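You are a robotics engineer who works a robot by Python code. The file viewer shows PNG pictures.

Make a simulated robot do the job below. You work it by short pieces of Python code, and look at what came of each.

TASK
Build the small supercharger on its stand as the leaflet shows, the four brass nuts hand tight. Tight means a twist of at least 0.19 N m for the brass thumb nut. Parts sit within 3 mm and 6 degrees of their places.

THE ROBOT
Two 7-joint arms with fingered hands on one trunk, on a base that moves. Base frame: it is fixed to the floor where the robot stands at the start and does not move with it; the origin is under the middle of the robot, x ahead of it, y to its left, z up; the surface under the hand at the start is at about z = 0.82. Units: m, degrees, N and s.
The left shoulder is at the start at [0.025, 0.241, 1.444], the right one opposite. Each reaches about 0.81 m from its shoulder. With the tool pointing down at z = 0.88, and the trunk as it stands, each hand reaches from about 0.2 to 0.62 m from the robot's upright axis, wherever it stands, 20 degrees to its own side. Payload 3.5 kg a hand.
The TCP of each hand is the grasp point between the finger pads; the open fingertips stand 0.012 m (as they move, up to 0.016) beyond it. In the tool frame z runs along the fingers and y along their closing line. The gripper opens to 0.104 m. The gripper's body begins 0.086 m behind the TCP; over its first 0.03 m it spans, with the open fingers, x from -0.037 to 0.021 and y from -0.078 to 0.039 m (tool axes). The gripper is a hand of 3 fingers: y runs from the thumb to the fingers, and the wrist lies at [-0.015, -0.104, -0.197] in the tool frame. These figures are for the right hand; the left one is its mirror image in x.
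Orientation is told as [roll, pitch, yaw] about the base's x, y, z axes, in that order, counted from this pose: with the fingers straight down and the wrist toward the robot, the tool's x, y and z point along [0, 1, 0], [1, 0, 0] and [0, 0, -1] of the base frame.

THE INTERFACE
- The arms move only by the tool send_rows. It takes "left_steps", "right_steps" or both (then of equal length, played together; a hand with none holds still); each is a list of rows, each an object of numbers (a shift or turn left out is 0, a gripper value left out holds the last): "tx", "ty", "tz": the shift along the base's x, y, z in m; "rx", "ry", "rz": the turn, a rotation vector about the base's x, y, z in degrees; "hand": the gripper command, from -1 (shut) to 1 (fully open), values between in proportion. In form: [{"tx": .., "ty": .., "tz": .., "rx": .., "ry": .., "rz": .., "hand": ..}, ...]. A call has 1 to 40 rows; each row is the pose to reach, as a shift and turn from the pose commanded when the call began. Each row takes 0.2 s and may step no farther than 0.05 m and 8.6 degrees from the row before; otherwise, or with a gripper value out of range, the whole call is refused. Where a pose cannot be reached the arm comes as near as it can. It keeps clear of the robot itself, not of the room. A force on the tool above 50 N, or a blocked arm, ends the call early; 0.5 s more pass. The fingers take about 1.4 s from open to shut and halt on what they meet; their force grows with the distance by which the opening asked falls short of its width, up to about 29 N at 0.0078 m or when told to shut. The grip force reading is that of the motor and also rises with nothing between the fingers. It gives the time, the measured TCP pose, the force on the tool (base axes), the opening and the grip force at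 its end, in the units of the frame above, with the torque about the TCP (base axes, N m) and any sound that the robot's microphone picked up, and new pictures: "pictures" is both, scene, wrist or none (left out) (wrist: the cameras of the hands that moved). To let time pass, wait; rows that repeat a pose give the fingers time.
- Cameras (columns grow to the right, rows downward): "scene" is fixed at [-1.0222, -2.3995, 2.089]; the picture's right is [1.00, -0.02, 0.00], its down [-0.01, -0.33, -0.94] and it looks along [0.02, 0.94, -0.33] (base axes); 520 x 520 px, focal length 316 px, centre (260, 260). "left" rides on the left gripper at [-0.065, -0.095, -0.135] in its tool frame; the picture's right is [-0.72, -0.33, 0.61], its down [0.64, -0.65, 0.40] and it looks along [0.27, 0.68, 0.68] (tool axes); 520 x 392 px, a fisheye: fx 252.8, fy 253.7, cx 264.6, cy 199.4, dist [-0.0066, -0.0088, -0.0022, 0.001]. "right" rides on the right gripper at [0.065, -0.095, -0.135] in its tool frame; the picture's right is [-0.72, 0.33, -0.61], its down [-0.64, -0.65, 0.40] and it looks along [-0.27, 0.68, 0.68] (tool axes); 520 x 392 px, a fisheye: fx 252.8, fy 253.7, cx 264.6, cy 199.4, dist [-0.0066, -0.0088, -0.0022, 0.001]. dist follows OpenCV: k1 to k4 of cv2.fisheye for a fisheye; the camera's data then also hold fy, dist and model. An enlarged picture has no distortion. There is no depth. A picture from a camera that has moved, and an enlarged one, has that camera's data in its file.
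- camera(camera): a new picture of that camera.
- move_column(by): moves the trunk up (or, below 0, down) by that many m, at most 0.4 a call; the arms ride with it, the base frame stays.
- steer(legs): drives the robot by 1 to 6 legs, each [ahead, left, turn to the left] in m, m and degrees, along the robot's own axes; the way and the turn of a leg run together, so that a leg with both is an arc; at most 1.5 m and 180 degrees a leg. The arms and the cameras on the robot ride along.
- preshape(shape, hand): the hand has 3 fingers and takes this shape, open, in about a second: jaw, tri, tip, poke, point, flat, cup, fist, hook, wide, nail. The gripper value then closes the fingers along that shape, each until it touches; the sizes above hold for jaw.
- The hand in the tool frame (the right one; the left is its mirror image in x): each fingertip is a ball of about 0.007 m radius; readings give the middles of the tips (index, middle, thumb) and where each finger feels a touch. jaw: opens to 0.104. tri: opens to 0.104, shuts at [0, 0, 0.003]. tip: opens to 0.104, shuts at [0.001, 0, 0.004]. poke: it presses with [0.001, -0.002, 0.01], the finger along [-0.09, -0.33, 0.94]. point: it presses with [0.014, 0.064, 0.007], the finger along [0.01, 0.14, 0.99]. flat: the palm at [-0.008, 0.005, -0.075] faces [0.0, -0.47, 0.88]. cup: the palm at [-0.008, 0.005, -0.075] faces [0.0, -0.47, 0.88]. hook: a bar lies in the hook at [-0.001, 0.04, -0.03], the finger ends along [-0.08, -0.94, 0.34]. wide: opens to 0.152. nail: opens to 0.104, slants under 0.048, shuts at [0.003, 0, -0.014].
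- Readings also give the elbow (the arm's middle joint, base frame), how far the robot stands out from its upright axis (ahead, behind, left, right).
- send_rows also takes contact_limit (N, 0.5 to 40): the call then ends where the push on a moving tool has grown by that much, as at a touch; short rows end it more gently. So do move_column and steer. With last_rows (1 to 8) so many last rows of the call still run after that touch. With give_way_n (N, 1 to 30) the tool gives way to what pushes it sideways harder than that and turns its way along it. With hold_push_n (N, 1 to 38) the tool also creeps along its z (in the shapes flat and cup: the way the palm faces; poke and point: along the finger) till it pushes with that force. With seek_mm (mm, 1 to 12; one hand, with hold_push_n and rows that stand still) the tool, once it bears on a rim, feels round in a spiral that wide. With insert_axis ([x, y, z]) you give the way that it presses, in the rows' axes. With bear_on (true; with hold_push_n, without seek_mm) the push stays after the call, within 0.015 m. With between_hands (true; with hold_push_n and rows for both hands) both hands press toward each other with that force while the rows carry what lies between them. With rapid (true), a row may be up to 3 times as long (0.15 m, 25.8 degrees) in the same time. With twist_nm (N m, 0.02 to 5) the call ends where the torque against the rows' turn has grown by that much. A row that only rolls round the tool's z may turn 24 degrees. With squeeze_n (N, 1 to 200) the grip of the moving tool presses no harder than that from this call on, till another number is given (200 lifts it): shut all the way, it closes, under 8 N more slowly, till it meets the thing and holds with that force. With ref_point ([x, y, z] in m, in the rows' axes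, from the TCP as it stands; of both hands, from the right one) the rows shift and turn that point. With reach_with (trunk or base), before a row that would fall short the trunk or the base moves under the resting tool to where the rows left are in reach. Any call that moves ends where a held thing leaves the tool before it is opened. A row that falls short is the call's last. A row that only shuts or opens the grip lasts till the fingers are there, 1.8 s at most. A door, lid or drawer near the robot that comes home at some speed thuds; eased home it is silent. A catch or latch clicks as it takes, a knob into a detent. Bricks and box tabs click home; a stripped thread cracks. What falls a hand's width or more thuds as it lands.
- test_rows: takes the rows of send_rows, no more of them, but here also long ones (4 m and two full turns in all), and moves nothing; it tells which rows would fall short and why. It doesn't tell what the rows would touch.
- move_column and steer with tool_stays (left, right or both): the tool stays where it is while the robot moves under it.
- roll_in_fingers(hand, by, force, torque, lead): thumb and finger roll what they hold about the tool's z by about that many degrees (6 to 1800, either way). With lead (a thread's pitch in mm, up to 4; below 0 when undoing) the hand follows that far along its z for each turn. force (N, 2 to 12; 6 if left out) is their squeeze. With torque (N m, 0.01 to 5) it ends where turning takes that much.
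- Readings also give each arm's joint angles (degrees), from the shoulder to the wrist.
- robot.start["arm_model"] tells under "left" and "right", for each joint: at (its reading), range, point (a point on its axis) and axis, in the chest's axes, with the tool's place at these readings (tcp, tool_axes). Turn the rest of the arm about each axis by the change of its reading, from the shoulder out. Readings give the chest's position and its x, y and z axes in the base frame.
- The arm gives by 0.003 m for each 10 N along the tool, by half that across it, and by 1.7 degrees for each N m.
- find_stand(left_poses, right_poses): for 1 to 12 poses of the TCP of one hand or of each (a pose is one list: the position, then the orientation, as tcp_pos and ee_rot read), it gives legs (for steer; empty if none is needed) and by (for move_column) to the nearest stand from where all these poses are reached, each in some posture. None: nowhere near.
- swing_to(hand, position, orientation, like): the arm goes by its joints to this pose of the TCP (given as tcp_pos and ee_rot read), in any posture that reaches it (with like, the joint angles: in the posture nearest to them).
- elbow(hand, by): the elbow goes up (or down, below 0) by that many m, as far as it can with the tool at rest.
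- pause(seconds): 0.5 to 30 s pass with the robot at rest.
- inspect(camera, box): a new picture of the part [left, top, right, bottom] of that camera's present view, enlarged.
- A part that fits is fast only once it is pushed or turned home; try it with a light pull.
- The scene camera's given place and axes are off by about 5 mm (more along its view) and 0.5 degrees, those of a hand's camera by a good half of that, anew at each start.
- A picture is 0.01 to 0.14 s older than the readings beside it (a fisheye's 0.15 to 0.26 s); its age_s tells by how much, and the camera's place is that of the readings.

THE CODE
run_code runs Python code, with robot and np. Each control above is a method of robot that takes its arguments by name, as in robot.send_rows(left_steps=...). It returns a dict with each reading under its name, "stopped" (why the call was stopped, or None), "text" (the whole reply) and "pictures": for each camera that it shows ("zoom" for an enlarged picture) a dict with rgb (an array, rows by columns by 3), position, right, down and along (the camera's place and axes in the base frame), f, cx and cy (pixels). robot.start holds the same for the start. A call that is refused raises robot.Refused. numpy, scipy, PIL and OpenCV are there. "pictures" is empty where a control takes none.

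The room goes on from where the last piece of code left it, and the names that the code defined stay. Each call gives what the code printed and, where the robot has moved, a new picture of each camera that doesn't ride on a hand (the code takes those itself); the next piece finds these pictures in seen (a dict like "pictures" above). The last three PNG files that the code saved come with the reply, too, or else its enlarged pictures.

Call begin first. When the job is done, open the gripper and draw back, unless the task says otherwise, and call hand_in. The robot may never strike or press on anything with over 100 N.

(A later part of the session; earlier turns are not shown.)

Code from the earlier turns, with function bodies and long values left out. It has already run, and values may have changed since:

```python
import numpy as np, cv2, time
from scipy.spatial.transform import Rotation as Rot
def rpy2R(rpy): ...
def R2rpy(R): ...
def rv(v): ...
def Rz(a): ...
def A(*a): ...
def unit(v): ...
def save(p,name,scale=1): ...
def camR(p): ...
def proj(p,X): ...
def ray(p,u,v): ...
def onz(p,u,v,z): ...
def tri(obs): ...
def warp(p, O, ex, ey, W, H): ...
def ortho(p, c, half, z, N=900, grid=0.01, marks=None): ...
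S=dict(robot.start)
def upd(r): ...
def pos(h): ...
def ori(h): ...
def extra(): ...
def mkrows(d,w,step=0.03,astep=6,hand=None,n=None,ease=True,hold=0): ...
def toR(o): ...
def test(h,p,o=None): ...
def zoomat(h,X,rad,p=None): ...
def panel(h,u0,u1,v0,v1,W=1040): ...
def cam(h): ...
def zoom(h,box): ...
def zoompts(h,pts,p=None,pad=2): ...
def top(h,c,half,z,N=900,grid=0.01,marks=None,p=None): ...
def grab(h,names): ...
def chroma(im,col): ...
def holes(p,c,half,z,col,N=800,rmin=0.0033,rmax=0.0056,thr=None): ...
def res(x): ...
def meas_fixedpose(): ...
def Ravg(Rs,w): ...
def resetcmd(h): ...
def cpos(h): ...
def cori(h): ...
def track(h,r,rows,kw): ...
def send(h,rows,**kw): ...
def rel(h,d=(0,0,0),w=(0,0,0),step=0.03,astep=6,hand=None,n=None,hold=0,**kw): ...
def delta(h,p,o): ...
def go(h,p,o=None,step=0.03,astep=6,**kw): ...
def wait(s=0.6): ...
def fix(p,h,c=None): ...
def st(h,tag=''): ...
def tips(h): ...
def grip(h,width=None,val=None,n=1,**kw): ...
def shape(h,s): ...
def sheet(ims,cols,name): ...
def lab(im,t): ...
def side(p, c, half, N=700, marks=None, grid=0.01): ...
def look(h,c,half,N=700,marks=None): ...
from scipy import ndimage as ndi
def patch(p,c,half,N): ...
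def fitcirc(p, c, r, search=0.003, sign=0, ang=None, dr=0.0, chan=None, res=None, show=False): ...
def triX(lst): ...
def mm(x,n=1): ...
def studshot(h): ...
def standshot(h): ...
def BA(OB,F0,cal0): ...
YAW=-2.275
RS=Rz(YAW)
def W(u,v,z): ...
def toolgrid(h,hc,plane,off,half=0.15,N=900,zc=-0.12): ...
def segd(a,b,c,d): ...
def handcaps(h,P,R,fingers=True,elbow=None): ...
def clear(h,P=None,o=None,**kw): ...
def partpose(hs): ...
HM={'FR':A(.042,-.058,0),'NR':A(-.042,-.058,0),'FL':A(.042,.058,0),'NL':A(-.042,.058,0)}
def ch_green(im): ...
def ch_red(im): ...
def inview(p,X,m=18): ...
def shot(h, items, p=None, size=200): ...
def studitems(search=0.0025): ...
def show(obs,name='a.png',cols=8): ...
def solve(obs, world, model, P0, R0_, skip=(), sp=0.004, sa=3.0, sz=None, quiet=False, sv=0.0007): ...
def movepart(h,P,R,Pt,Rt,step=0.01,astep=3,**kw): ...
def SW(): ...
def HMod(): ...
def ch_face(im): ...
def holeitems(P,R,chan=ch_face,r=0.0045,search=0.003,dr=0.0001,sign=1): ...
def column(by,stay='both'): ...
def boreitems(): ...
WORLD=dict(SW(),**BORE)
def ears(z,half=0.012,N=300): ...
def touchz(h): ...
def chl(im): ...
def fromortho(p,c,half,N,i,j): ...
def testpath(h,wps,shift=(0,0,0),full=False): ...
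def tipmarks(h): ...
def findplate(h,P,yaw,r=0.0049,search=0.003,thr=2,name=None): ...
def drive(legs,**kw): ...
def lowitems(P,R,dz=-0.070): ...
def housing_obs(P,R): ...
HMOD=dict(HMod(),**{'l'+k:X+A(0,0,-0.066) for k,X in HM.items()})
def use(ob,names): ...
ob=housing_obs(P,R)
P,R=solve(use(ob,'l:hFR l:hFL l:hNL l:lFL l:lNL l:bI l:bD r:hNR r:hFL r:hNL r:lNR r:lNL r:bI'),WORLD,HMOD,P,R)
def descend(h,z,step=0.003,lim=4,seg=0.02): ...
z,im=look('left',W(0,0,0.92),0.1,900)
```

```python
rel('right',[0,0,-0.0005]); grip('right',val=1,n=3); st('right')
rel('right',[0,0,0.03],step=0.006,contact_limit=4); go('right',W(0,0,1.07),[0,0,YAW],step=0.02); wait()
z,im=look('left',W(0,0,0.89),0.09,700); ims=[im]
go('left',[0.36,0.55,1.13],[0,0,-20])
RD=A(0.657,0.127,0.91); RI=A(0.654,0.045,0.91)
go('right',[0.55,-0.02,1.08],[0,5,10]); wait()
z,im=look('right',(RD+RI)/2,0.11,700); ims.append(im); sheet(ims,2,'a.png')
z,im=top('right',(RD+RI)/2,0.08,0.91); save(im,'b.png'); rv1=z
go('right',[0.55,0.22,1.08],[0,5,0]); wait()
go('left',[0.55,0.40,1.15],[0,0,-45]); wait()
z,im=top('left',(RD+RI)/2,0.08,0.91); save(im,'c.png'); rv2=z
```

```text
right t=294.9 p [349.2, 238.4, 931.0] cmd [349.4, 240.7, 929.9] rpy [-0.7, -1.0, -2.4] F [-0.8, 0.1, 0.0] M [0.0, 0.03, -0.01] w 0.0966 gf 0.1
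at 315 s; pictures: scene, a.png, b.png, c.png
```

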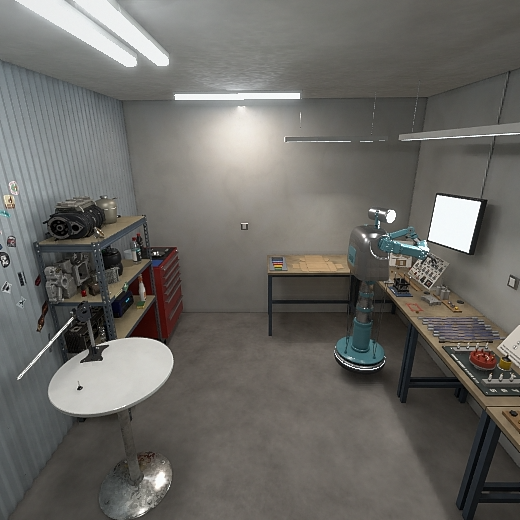

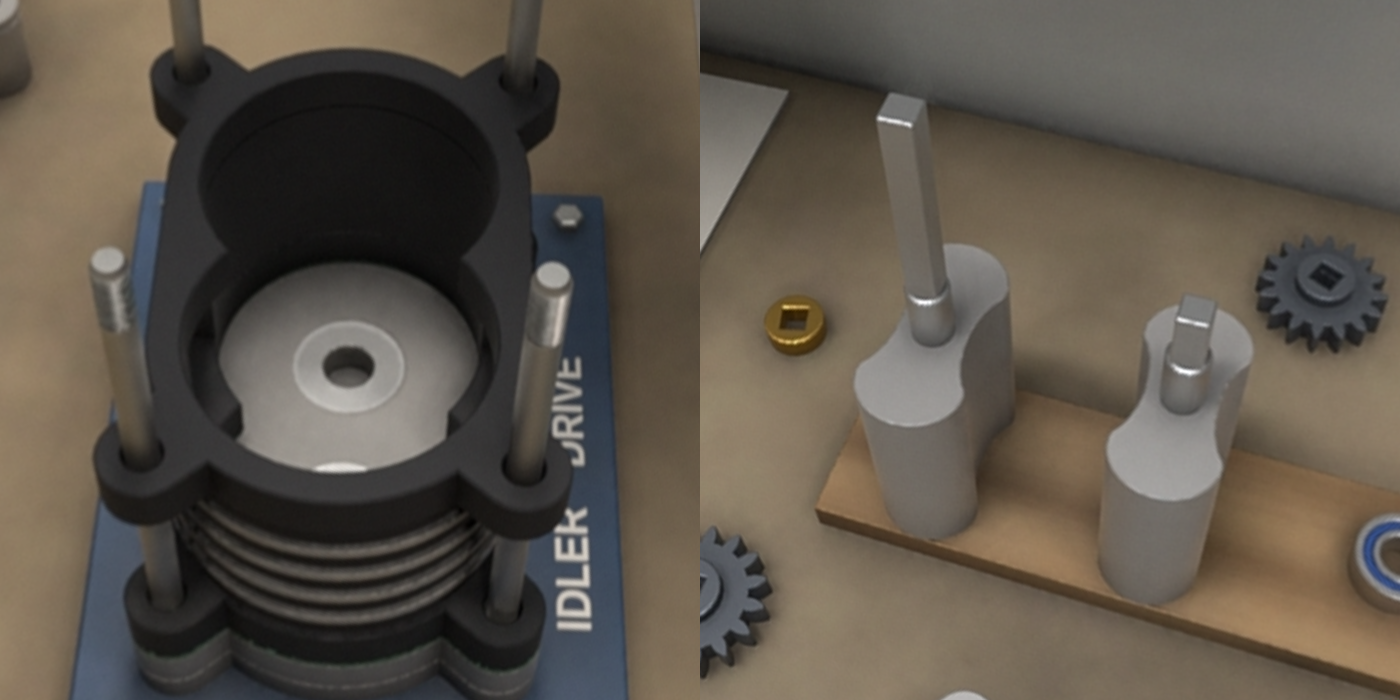

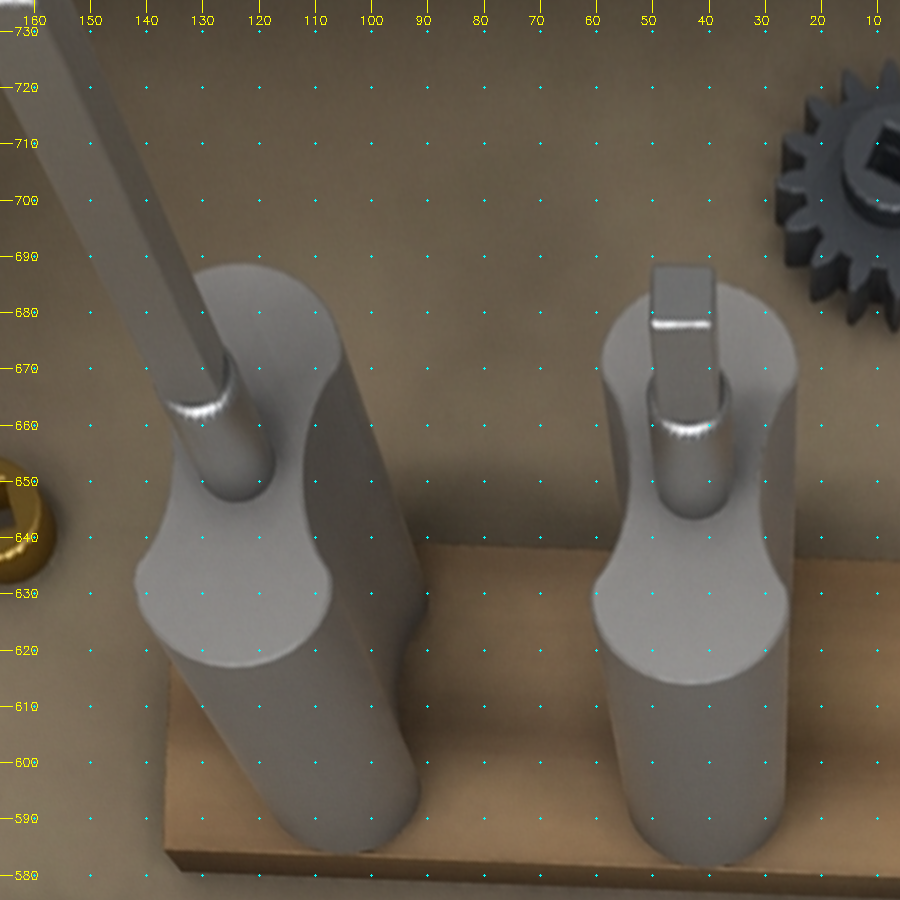

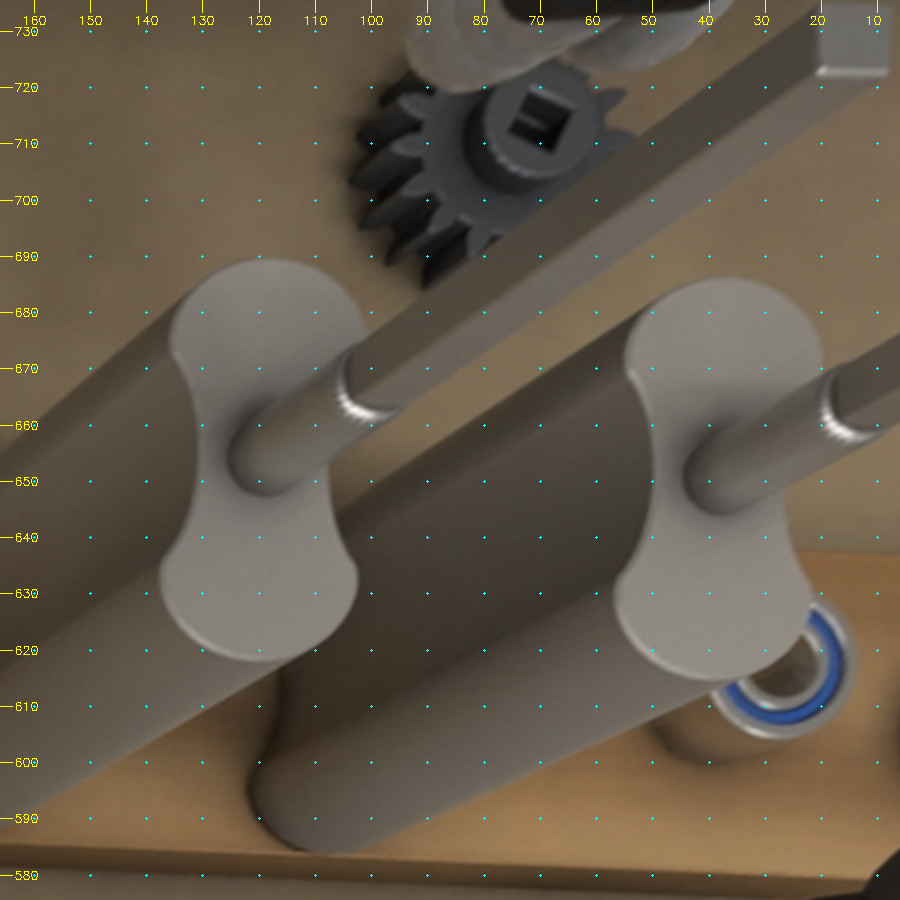

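```python
go('left',[0.45,0.45,1.15],[0,-25,-60])
go('right',[0.52,0.12,1.13],[0,0,0]); wait()
ims=[]
for sh in ('tri','tip','jaw'):
    shape('right',sh); print(sh)
    for w in (0.06,0.03,0.010):
        grip('right',w,n=2,squeeze_n=200); print(w,S['right_width'],end=''); tips('right')
    wait(); ims.append(look('left',cpos('right')+A(0,0,0.03),0.07,500)[1]); ims.append(look('right',cpos('right')+A(0,0,0.01),0.05,500)[1])
sheet(ims[0::2]+ims[1::2],3,'a.png')
DT=A(0.654,0.123,1.02); IT=A(0.651,0.043,0.957)
zs=[top(h,X,0.02,X[2],400) for X in (DT,IT) for h in('left','right')]; sheet([a[1] for a in zs],4,'b.png')
```

```text
tri
0.06 0.0606   tips [[8.2, 37.0, 3.8], [-8.8, 37.4, 4.0], [0.0, -36.4, 2.7]]
0.03 0.0283   tips [[8.9, 21.8, 3.5], [-8.7, 21.3, 3.6], [0.3, -21.9, 3.0]]
0.01 0.0086   tips [[8.9, 11.0, 3.5], [-8.7, 11.4, 3.8], [-0.1, -12.3, 3.0]]
tip
0.06 0.0608   tips [[-0.5, 37.3, 3.7], [-9.1, -4.0, -47.3], [1.2, -36.8, 3.2]]
0.03 0.0277   tips [[-0.3, 21.8, 4.2], [-9.1, -4.0, -47.3], [0.1, -23.1, 3.3]]
0.01 0.0097   tips [[1.4, 11.1, 4.6], [-9.1, -4.0, -47.3], [-0.6, -12.2, 3.5]]
jaw
0.06 0.0592   tips [[5.5, 36.4, 3.8], [-10.8, 36.9, 3.6], [0.5, -37.2, 3.9]]
0.03 0.0294   tips [[6.1, 20.7, 4.0], [-10.8, 22.0, 3.3], [0.0, -23.3, 3.4]]
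0.01 0.0092   tips [[6.5, 11.9, 3.6], [-11.1, 12.2, 4.3], [0.1, -13.2, 2.5]]
at 339 s; pictures: scene, a.png, b.png
```

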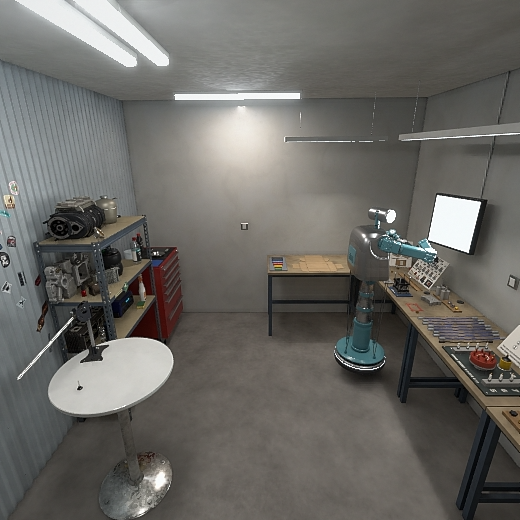

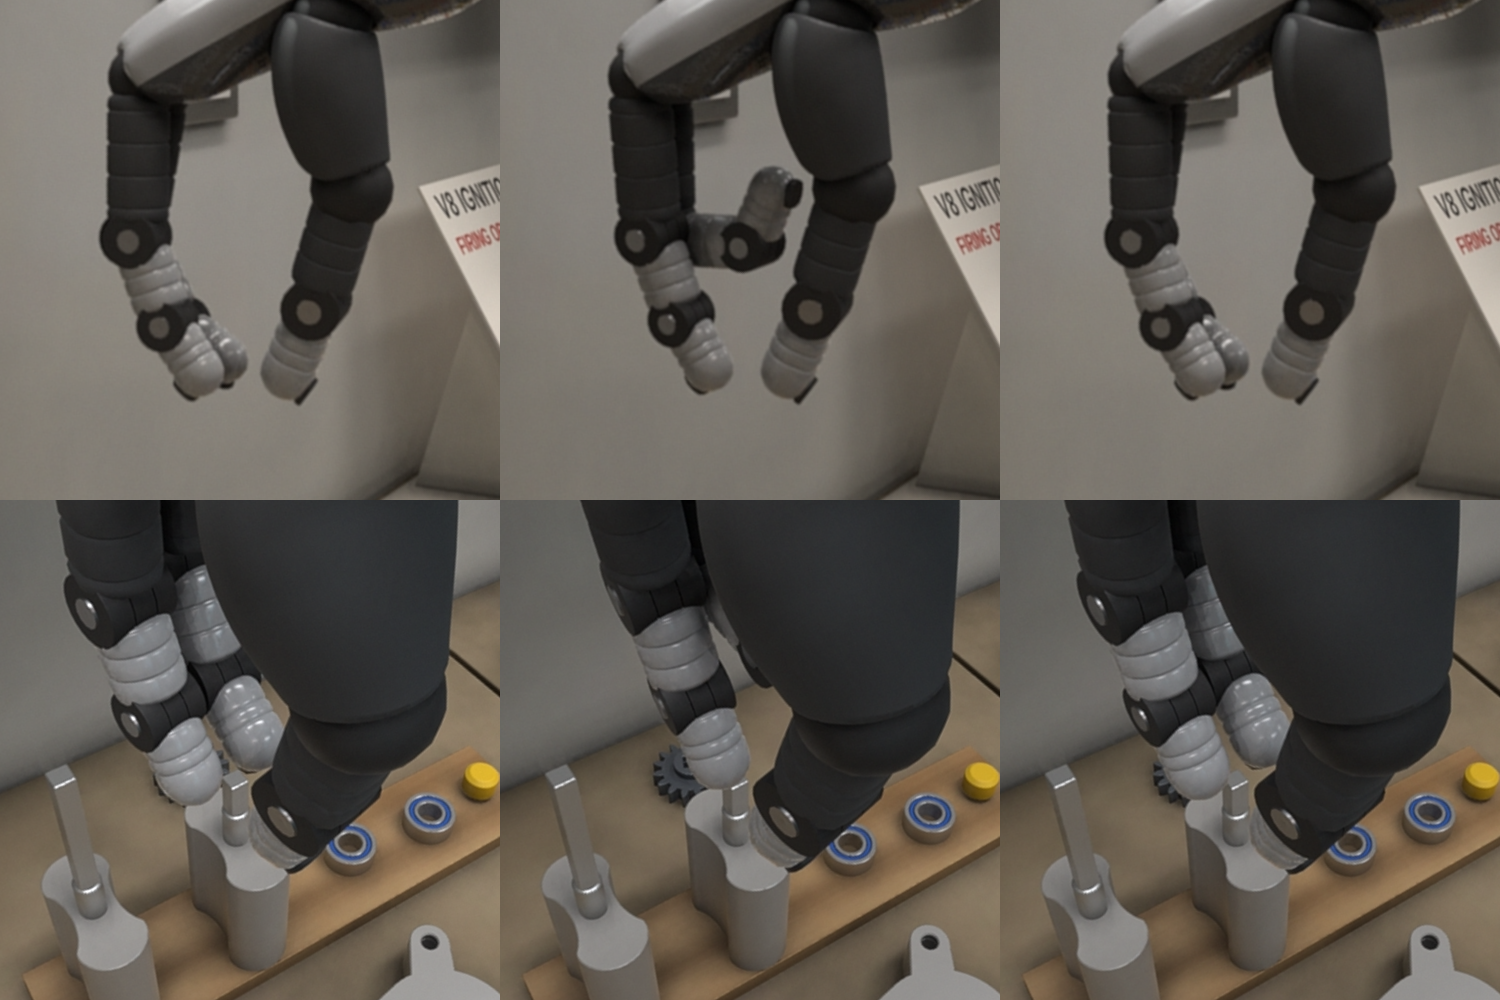

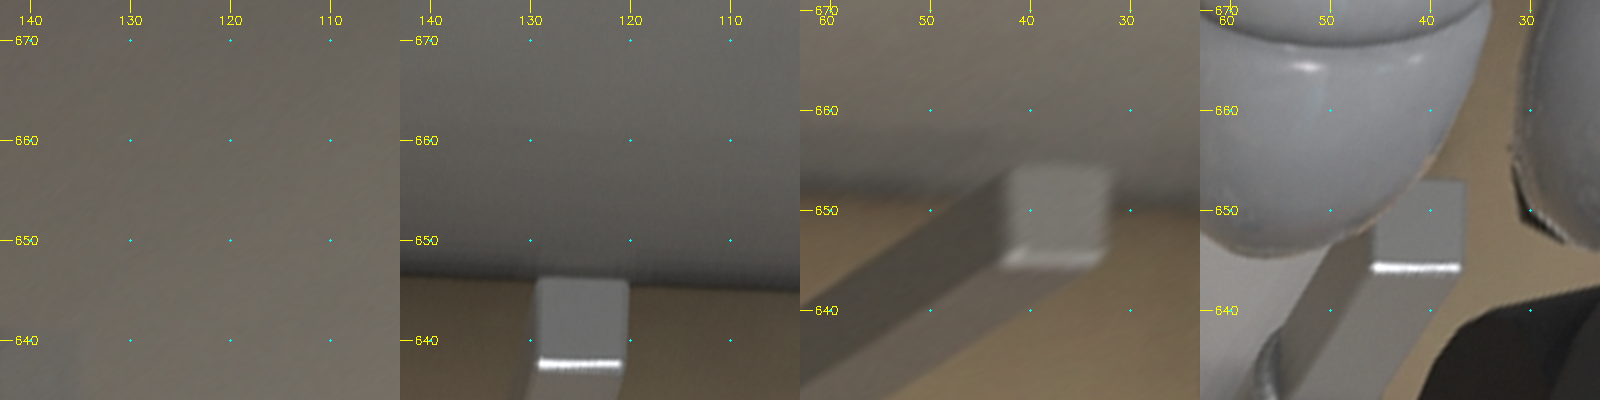

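```python
DT,e=triX([(zs[1][0],A(0.6417,0.1247,1.02)),(rv2,A(0.7285,0.0143,0.91))]); print(mm(DT),mm(e))
IT,e=triX([(zs[3][0],A(0.6485,0.041,0.957)),(zs[2][0],A(0.6495,0.0373,0.957)),(rv1,A(0.683,0.0445,0.91))]); print(mm(IT),mm(e))
for nm,a,b in (('D',(0.6529,0.1238),(0.6538,0.1188)),('I',(0.6497,0.0424),(0.6505,0.0383))):
    X,e=triX([(rv1,A(*a,0.91)),(rv2,A(*b,0.91))]); print(nm,mm(X),mm(e))
shape('right','tri')
go('right',[0.56,0.03,1.10],[0,10,0]); wait()
z,im=top('right',[0.650,0.082],0.06,0.913,900,marks=[DT[:2],IT[:2]]); save(im,'a.png'); rv3=z
save(top('right',DT,0.012,DT[2],400,0.005)[1],'b.png')
```

```text
[651.4, 122.1, 1009.6] [0.4, 0.4]
[646.5, 42.2, 959.8] [0.1, 0.3, 0.3]
D [650.7, 122.5, 914.4] [0.5, 0.5]
I [648.0, 42.3, 913.6] [0.4, 0.4]
at 343 s; pictures: scene, a.png, b.png
```

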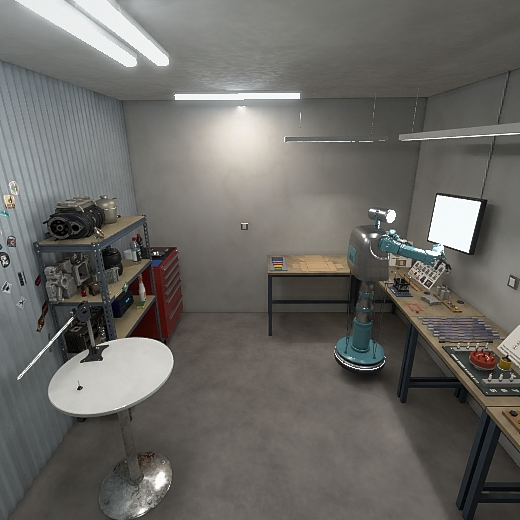

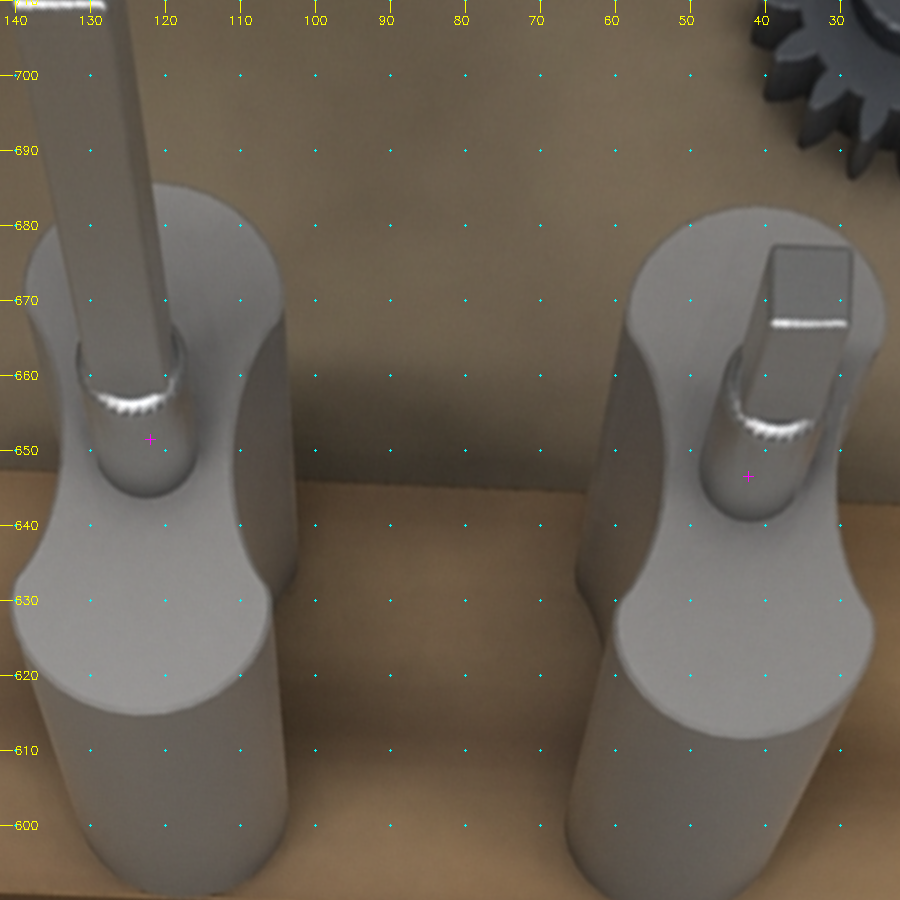

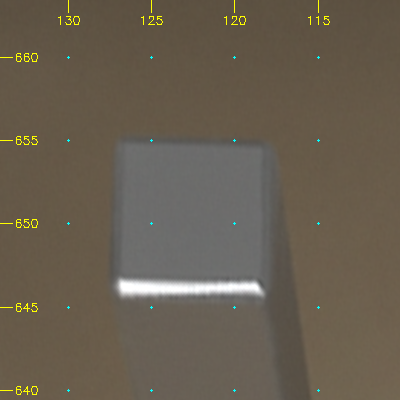

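```python
DT=A(0.6504,0.1224,1.0100); IT=A(0.6472,0.0420,0.9600)
BD=W(0,-0.024,0); BI=W(0,0.024,0)
go('left',[0.40,0.52,1.12],[0,0,-50])
wps=[([DT[0],DT[1],1.06],[0,0,YAW]),([DT[0],DT[1],0.999],[0,0,YAW]),([DT[0],DT[1],1.135],[0,0,YAW]),([0.50,0.2,1.135],[0,0,YAW+90]),([BD[0],BD[1],1.135],[0,0,YAW+90]),([BD[0],BD[1],1.015],[0,0,YAW+90])]
for dz in (0,-0.04,-0.08): print(dz,testpath('right',wps,[0,0,dz]))
wps=[([IT[0],IT[1],1.06],[0,0,YAW]),([IT[0],IT[1],0.954],[0,0,YAW]),([IT[0],IT[1],1.10],[0,0,YAW]),([0.50,0.26,1.10],[0,0,YAW]),([BI[0],BI[1],1.10],[0,0,YAW]),([BI[0],BI[1],0.97],[0,0,YAW])]
for dz in (0,-0.04,-0.08): print(dz,testpath('right',wps,[0,0,dz]))
```

```text
0 every row is in reach
-0.04 every row is in reach
-0.08 every row is in reach
0 every row is in reach
-0.04 every row is in reach
-0.08 every row is in reach
at 348 s; pictures: scene
```

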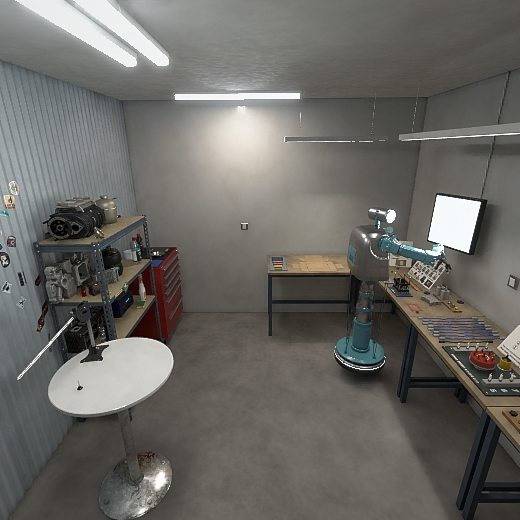

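```python
lib9=r'''
def sqshape(a,n=12,frac=0.8):
    t=np.linspace(-a*frac,a*frac,n); P=[];Nn=[]
    for k in range(4):
        R=Rz(90*k)[:2,:2]; P+=[R@A(a,x) for x in t]; Nn+=[R@A(1,0)]*n
    return np.array(P),np.array(Nn)
def fitshape(p,c,shp,yaw,dyaw=5,search=0.003,sign=0,chan=None,size=300,ystep=1.0):
    P0,N0=shp; ext=np.linalg.norm(P0,axis=1).max(); half=ext+search+0.002; N=int(min(600,2*half/0.00006)); s=2*half/N
    im=patch(p,c,half,N); g=im.astype(np.float32).mean(-1) if chan is None else chan(im)
    sig=max(1.0,0.00018/s); gx=ndi.gaussian_filter(g,sig,order=(0,1)); gy=ndi.gaussian_filter(g,sig,order=(1,0))
    def score(I,J,a):
        R=Rz(a)[:2,:2]; P=P0@R.T; Nn=N0@R.T
        ii=I[...,None]-P[:,1]/s; jj=J[...,None]-P[:,0]/s
        v=-ndi.map_coordinates(gx,[jj,ii],order=1,mode='nearest')*Nn[:,1]-ndi.map_coordinates(gy,[jj,ii],order=1,mode='nearest')*Nn[:,0]
        v=v*sign if sign else np.abs(v)
        return (np.sign(v)*np.sqrt(np.abs(v))).mean(-1)
    best=(-1e9,); st_=max(1.0,search/s/15); k=np.arange(-search/s,search/s+1e-6,st_); I,J=np.meshgrid(k+N/2,k+N/2)
    for a in yaw+np.arange(-dyaw,dyaw+1e-6,ystep):
        sc=score(I,J,a); m=np.unravel_index(sc.argmax(),sc.shape)
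        if sc[m]>best[0]: best=(sc[m],I[m],J[m],a)
    k=np.arange(-1.5,1.51,0.25)*st_; I,J=np.meshgrid(k+best[1],k+best[2])
    for a in best[3]+np.arange(-1,1.01,0.2)*(ystep if dyaw else 0):
        sc=score(I,J,a); m=np.unravel_index(sc.argmax(),sc.shape)
        if sc[m]>=best[0]: best=(sc[m],I[m],J[m],a)
    X=A(c[0]+half-best[2]*s,c[1]+half-best[1]*s,c[2]); vis=cv2.resize(im,(size,size),interpolation=cv2.INTER_AREA if N>size else cv2.INTER_CUBIC); f=size/N
    for q in P0@Rz(best[3])[:2,:2].T: cv2.circle(vis,(int(((best[1]-q[1]/s+0.5)*f-0.5)*16),int(((best[2]-q[0]/s+0.5)*f-0.5)*16)),14,(255,0,255),-1,cv2.LINE_AA,4)
    return X,best[3],best[0],vis
def shapeshot(h,name,X,shp,yaw,p=None,**kw):
    ext=np.linalg.norm(shp[0],axis=1).max(); z=zoomat(h,X,max(0.016,ext+0.008),p)
    Y,a,sc,vis=fitshape(z,X,shp,yaw,**kw)
    return dict(name=name,h=h,p=z,Y=Y,yaw=a,sc=sc,uv=proj(z,Y),vis=lab(vis,'%s:%s %.1f'%(h[0],name,sc)),t=S['time'])
def lobeshape():
    # ends of the two lobes (along x)
    P=[];Nn=[]
    for sgn in(1,-1):
        for t in np.radians(np.arange(-85,86,7)):
            a,b=0.0143,0.0172
            P.append(sgn*A(0.0210+a*np.cos(t),b*np.sin(t))); Nn.append(sgn*unit([np.cos(t)/a,np.sin(t)/b]))
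    return np.array(P),np.array(Nn)
def tipmarks(h): return [list((cpos(h)+cori(h)@np.array(t))[:2])+[0.007] for t in S[h+'_fingertips']]
def tip3(h): return [list(cpos(h)+cori(h)@np.array(t))+[0.007] for t in S[h+'_fingertips']]
'''
open('lib9.py','w').write(lib9); exec(lib9)
column(-0.03)
shape('right','tip'); grip('right',0.04,n=2)
go('right',[DT[0],DT[1],1.08],[0,0,YAW]); go('right',[DT[0],DT[1],1.035],step=0.01); wait()
o1=shapeshot('right','sq',DT,sqshape(0.0046),YAW,dyaw=4); o2=shapeshot('right','lobe',A(DT[0],DT[1],0.914),lobeshape(),YAW,dyaw=4)
print(mm(o1['Y']),o1['yaw'],mm(o2['Y']),o2['yaw']); st('right'); tips('right')
ims=[o1['vis'],o2['vis']]
if np.linalg.norm(o2['Y'][:2]-DT[:2])<0.0025 and o2['sc']>1.2:
    go('right',[DT[0],DT[1],0.999],step=0.004,contact_limit=3); wait(); st('right')
sheet(ims,2,'a.png')
sheet([look('right',DT-A(0,0,0.01),0.04,600,marks=tip3('right'))[1],look('left',DT-A(0,0,0.01),0.04,600,marks=tip3('right'))[1]],2,'b.png')
```

```text
chest [0.0162, 0.165, 1.3446]
[650.8, 122.8, 1010.0] -0.8750000000000002 [650.2, 122.6, 914.0] -2.875
 right t=357.3 p [651.5, 122.5, 1034.5] cmd [650.7, 122.4, 1034.8] rpy [-0.1, 0.2, -2.0] F [0.3, 0.3, -0.3] M [0.01, -0.03, 0.01] w 0.0414 gf 0.1 
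   tips [[0.1, 25.7, 3.9], [-9.7, -4.3, -47.3], [0.2, -27.9, 2.7]]
 right t=360.1 p [652.4, 123.7, 999.3] cmd [650.9, 122.6, 999.0] rpy [-0.1, 0.2, -2.0] F [-0.2, -0.2, 0.2] M [0.0, 0.02, -0.02] w 0.0414 gf 0.0
at 360 s; pictures: scene, a.png, b.png
```

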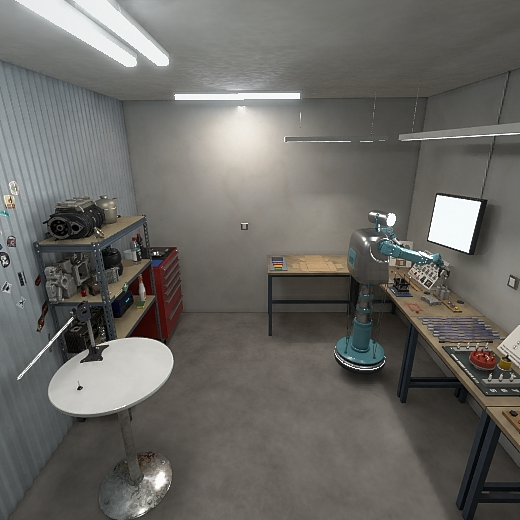

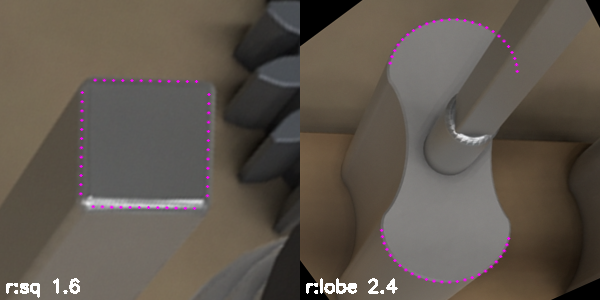

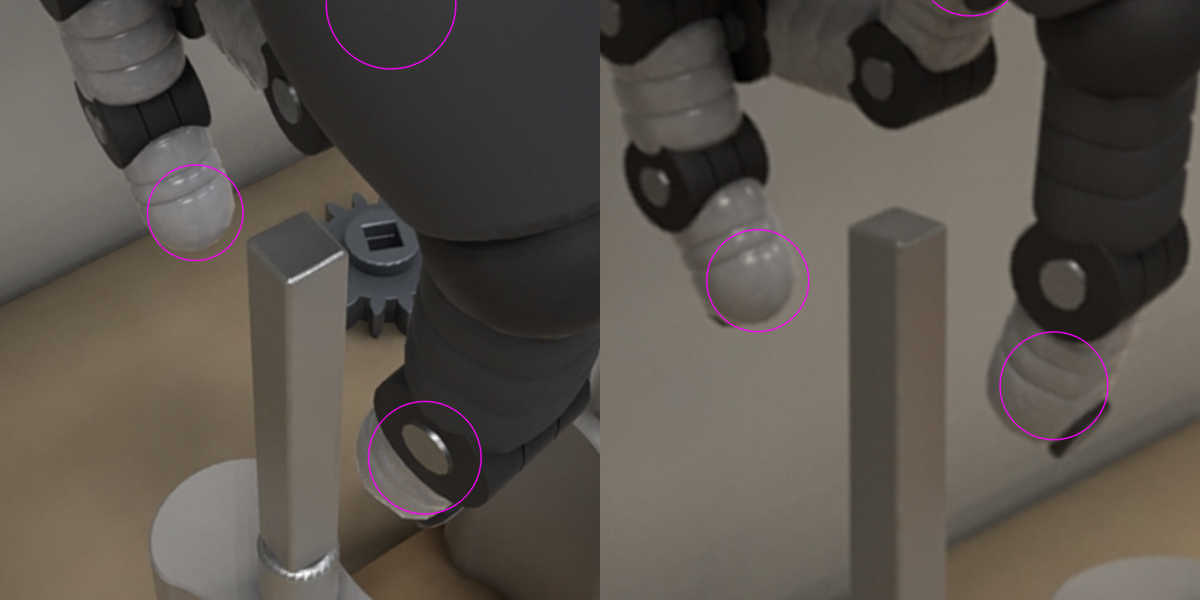

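```python
grip('right',0.018,n=2); grip('right',val=-1,squeeze_n=20); wait(); st('right'); tips('right'); extra()
o1=shapeshot('right','sq',DT,sqshape(0.0046),YAW,dyaw=6); o2=shapeshot('right','lobe',A(DT[0],DT[1],0.914),lobeshape(),YAW,dyaw=6)
print(mm(o1['Y']),o1['yaw'],mm(o2['Y']),o2['yaw']); ims=[o1['vis'],o2['vis']]
rel('right',[0,0,0.006],step=0.002); st('right'); rel('right',[0,0,0.034],step=0.004); wait(1); st('right'); extra()
o1=shapeshot('right','sq',DT+A(0,0,0.04),sqshape(0.0046),YAW,dyaw=6); o2=shapeshot('right','lobe',A(DT[0],DT[1],0.954),lobeshape(),YAW,dyaw=6)
print(mm(o1['Y']),o1['yaw'],mm(o2['Y']),o2['yaw']); sheet(ims+[o1['vis'],o2['vis']],4,'a.png')
sheet([look('right',DT+A(0,0,-0.04),0.09,700)[1],look('left',DT+A(0,0,-0.06),0.12,700)[1]],2,'b.png')
```

```text
right t=363.5 p [652.5, 123.6, 999.2] cmd [650.9, 122.6, 999.0] rpy [-0.1, 0.1, -2.0] F [0.0, 0.2, 0.1] M [0.01, -0.03, -0.01] w 0.0043 gf 20.0 
   tips [[0.9, 6.8, 3.6], [-10.0, -2.3, -56.2], [0.1, -11.7, 2.6]]
   > right_touch: [[0.0016, 0.0036, 0.0038], -, [-0.0002, -0.0061, 0.0027]]
[651.7, 122.8, 1010.0] 0.5249999999999999 [650.6, 122.7, 914.0] -2.875
 right t=364.5 p [651.6, 121.9, 1002.7] cmd [650.9, 122.6, 1005.0] rpy [0.0, 0.1, -2.0] F [-0.2, -0.2, -5.0] M [0.0, -0.02, -0.03] w 0.004 gf 20.0 
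 right t=367.8 p [650.9, 122.5, 1038.8] cmd [650.8, 122.4, 1039.1] rpy [-0.1, 0.2, -2.0] F [0.4, 0.4, -5.0] M [-0.03, -0.04, 0.01] w 0.004 gf 20.2 
   > right_touch: [[0.0009, 0.0042, 0.0037], -, [0.0, -0.0062, 0.0024]]
[650.8, 123.2, 1050.0] -0.6750000000000003 [647.7, 121.7, 954.0] -1.475
at 368 s; pictures: scene, a.png, b.png
```

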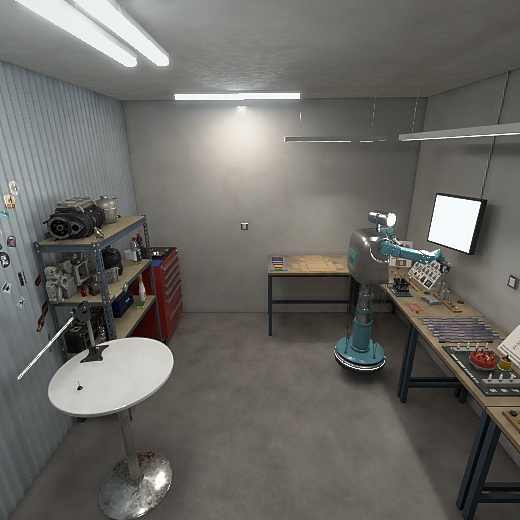

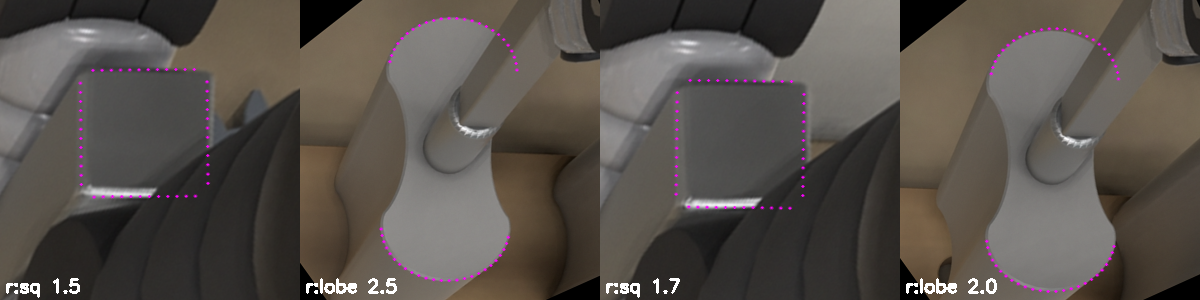

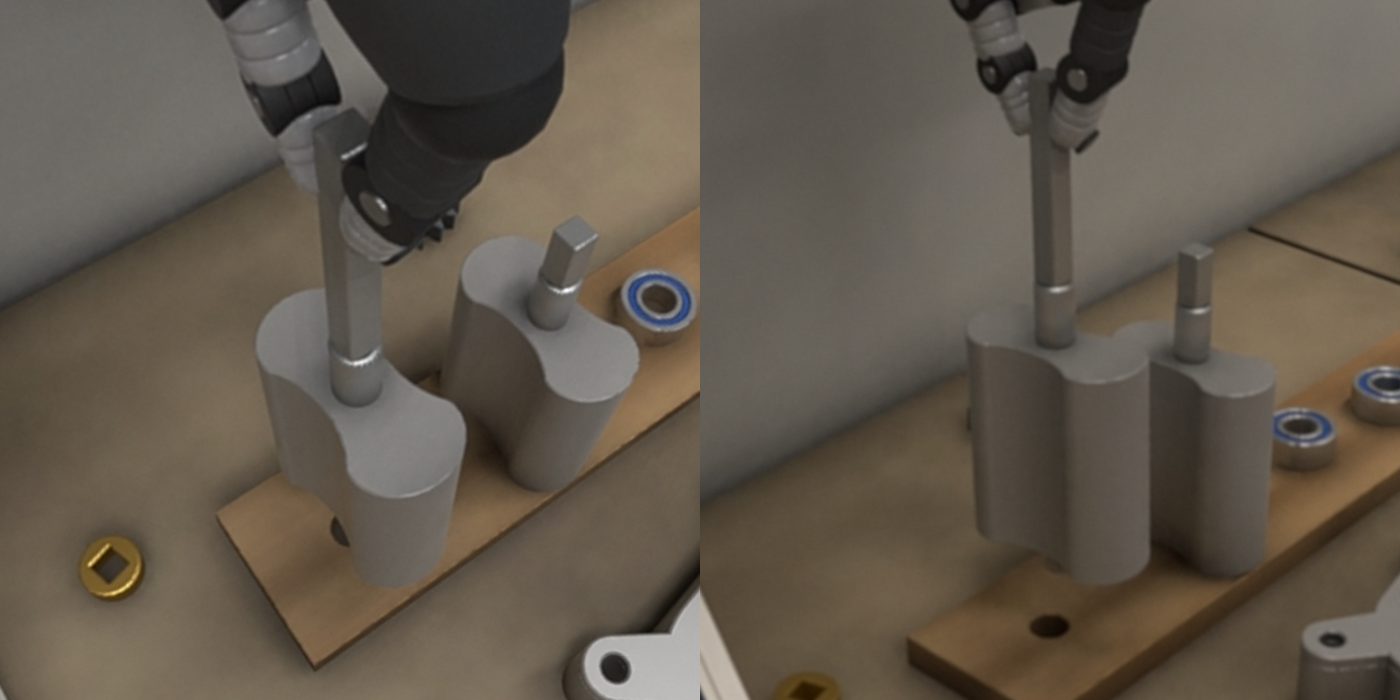

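```python
go('right',[DT[0]-0.02,DT[1],1.12],step=0.01); st('right')
go('right',[0.52,0.14,1.21],[0,0,YAW+45],step=0.012,astep=4); st('right')
go('right',[BD[0],BD[1],1.21],[0,0,YAW+90],step=0.012,astep=4); st('right'); extra()
go('right',[BD[0],BD[1]+0.003,1.135],step=0.008,contact_limit=3); st('right')
print(testpath('left',[([0.47,0.43,1.08],[0,0,-60])]))
go('left',[0.47,0.43,1.08],[0,0,-60]); wait(1)
sheet([look('right',W(0,-0.024,1.05),0.1,800)[1],look('left',W(0,-0.024,1.04),0.12,800)[1]],2,'b.png')
```

```text
right t=369.9 p [631.6, 122.6, 1120.8] cmd [630.6, 122.4, 1120.1] rpy [0.0, 0.2, -2.0] F [0.0, -0.1, -4.4] M [-0.02, -0.02, 0.0] w 0.004 gf 20.3 
 right t=372.8 p [519.7, 140.6, 1210.3] cmd [520.0, 140.1, 1210.0] rpy [-0.1, -0.2, 42.6] F [-0.1, -0.4, -5.6] M [0.0, -0.02, 0.02] w 0.0036 gf 19.7 
 right t=376.4 p [348.3, 216.0, 1211.4] cmd [348.0, 215.9, 1210.2] rpy [0.1, 0.0, 87.4] F [-0.1, -0.1, -5.4] M [-0.02, -0.01, -0.01] w 0.0036 gf 19.6 
   > right_touch: [[0.0006, 0.0042, 0.0038], -, [0.0, -0.0061, 0.0031]]
   > right joints allow a turn about the tool's z of: [180.0, -160.0]
 right t=379.8 p [348.3, 218.8, 1134.4] cmd [348.0, 218.9, 1134.9] rpy [0.1, 0.0, 87.3] F [-0.5, 0.0, -5.0] M [0.02, 0.01, -0.03] w 0.0036 gf 20.5 
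every row is in reach
at 382 s; pictures: scene, b.png
```

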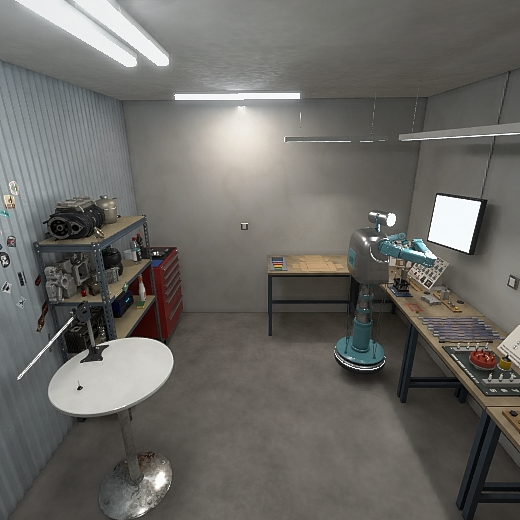

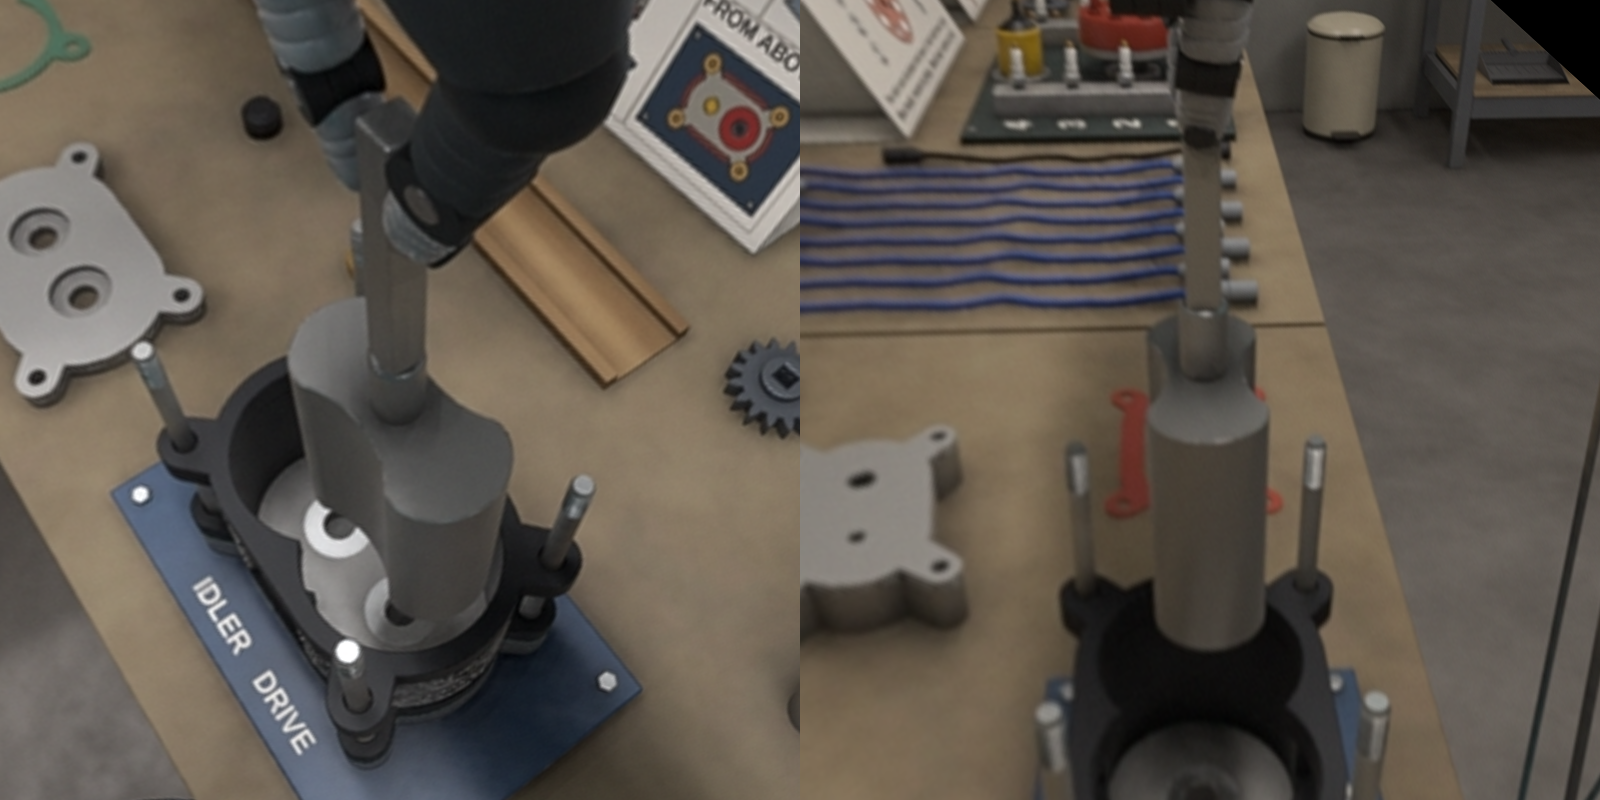

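```python
def rotor_obs(P,R,L,search=0.004):
    yaw=np.degrees(np.arctan2(R[1,0],R[0,0])); ob=[]
    for h in('left','right'):
        p=cam(h); ob+=shot(h,studitems(),p,size=250)
        ob.append(shapeshot(h,'lobe',P,lobeshape(),yaw,p,dyaw=4,search=search,size=250))
        if inview(p,P+R@A(0,0,L)): ob.append(shapeshot(h,'sq',P+R@A(0,0,L),sqshape(0.0046),yaw,p,dyaw=2,search=0.002,size=250))
    print([(o['h'][0],o['name'],round(o['yaw'],1)) for o in ob if 'yaw' in o])
    return ob
def rotorwire(P,R,L):
    sh=lobeshape()[0]; pts=[P+R@A(x,y,z) for x,y in sh for z in (0,-0.078)]
    pts+=[P+R@A(0.007*np.cos(t),0.007*np.sin(t),z) for t in np.radians(np.arange(0,360,30)) for z in (0,0.023,-0.088)]
    pts+=[P+R@A(a*0.0048,b*0.0048,z) for a in(1,-1) for b in(1,-1) for z in np.linspace(0.025,L,8)]
    return [list(q)+[0.0002] for q in pts]
R=Rz(88)@rv([0,1.8,0]); P=cpos('right')+A(0,0,0.011)-R@A(0,0,0.096)
ob=rotor_obs(P,R,0.096); show(ob,'a.png',6)
```

```text
[('l', 'lobe', np.float64(90.8)), ('r', 'lobe', np.float64(87.6)), ('r', 'sq', np.float64(87.4))]
at 382 s; pictures: a.png
```

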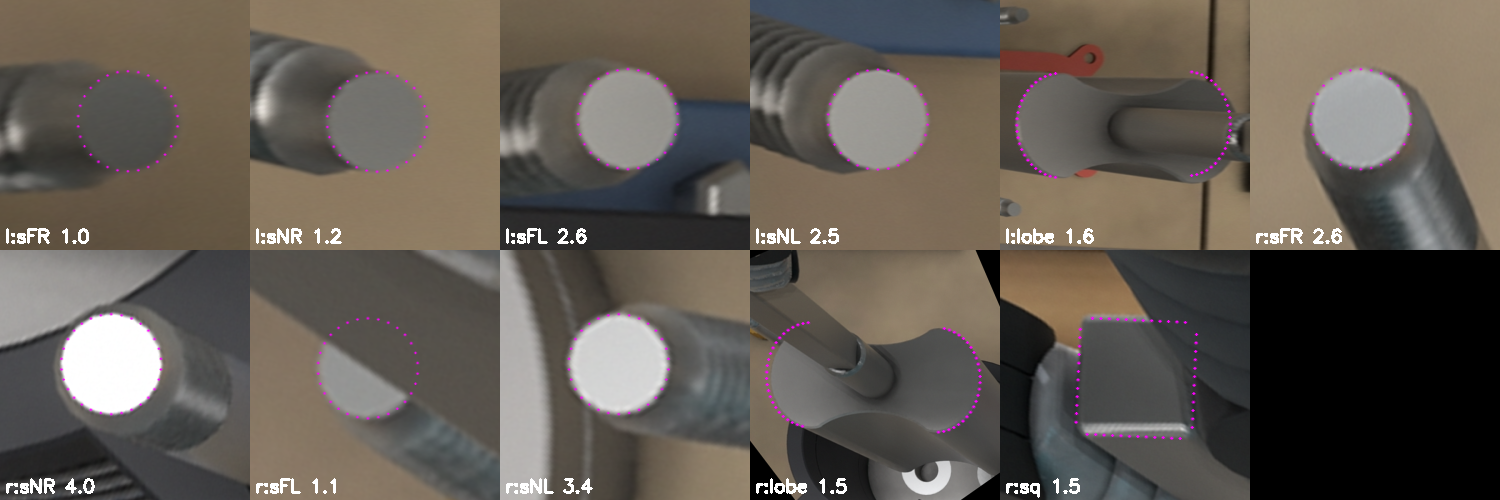

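```python
def rotor_solve(ob,P,R,L,skip=()):
    ry=[o['yaw'] for o in ob if o['name']=='lobe' and o['h']=='right'][0]
    e=Rot.from_matrix(R).as_euler('xyz',degrees=True); R=Rot.from_euler('xyz',[e[0],e[1],ry],degrees=True).as_matrix()
    for o in ob:
        if o['name']=='lobe' and o['h']=='left': o['sig']=0.0004
    P,R=solve(ob,WORLD,{'lobe':A(0,0,0),'sq':A(0,0,L)},P,R,sa=(3,3,0.05),skip=skip)
    print('  journal',mm(P+R@A(0,0,-0.088)),'axis',np.round(np.degrees(R[:2,2]),2)); return P,R
P,R=rotor_solve(ob,P,R,0.096)
Pt=W(0,-0.024,1.035); Rt=Rz(YAW+90)
movepart('right',P,R,Pt,Rt,step=0.004,astep=0.6,hold=1); wait(1.5); st('right')
ob=rotor_obs(Pt,Rt,0.096); show(ob,'a.png',6)
P,R=rotor_solve(ob,Pt,Rt,0.096)
sheet([look('right',W(0,-0.024,1.03),0.1,800,marks=rotorwire(P,R,0.096))[1],look('left',W(0,-0.024,1.03),0.11,800,marks=rotorwire(P,R,0.096))[1]],2,'b.png')
```

```text
res {'l:sFR': 0.3, 'l:sNR': 0.4, 'l:sFL': 0.2, 'l:sNL': 0.2, 'l:lobe': 1.2, 'r:sFR': 0.5, 'r:sNR': 0.6, 'r:sFL': 0.3, 'r:sNL': 0.5, 'r:lobe': 0.4, 'r:sq': 0.0}
  view err [('left', [-0.4, 0.1, -0.1]), ('right', [-0.6, -0.9, 0.6])]
  part [347.02, 216.05, 1049.39] rot [ 0.47  1.18 87.61] sd [0.29, 0.32, 0.59] [0.26 0.23 0.05]
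  journal [346.2, 214.3, 961.4] axis [0.52 1.16]
 right t=385.0 p [348.8, 216.7, 1121.3] cmd [348.3, 217.0, 1120.6] rpy [-0.6, -1.2, 87.6] F [-0.2, 0.0, -5.5] M [0.0, 0.02, 0.05] w 0.0043 gf 20.2 
[('l', 'lobe', np.float64(87.5)), ('r', 'lobe', np.float64(88.9)), ('r', 'sq', np.float64(90.7))]
  res {'l:sFR': 0.1, 'l:sNR': 0.2, 'l:sFL': 0.3, 'l:sNL': 0.3, 'l:lobe': 0.2, 'r:sFR': 0.1, 'r:sNR': 0.2, 'r:sFL': 0.1, 'r:sNL': 0.2, 'r:lobe': 0.1, 'r:sq': 0.0}
  view err [('left', [-0.5, 0.1, -0.0]), ('right', [0.2, -0.4, -0.4])]
  part [348.61, 215.0, 1035.41] rot [-0.16  0.95 88.92] sd [0.28, 0.32, 0.58] [0.27 0.23 0.05]
  journal [348.8, 213.5, 947.4] axis [-0.14  0.95]
at 385 s; pictures: scene, a.png, b.png
```

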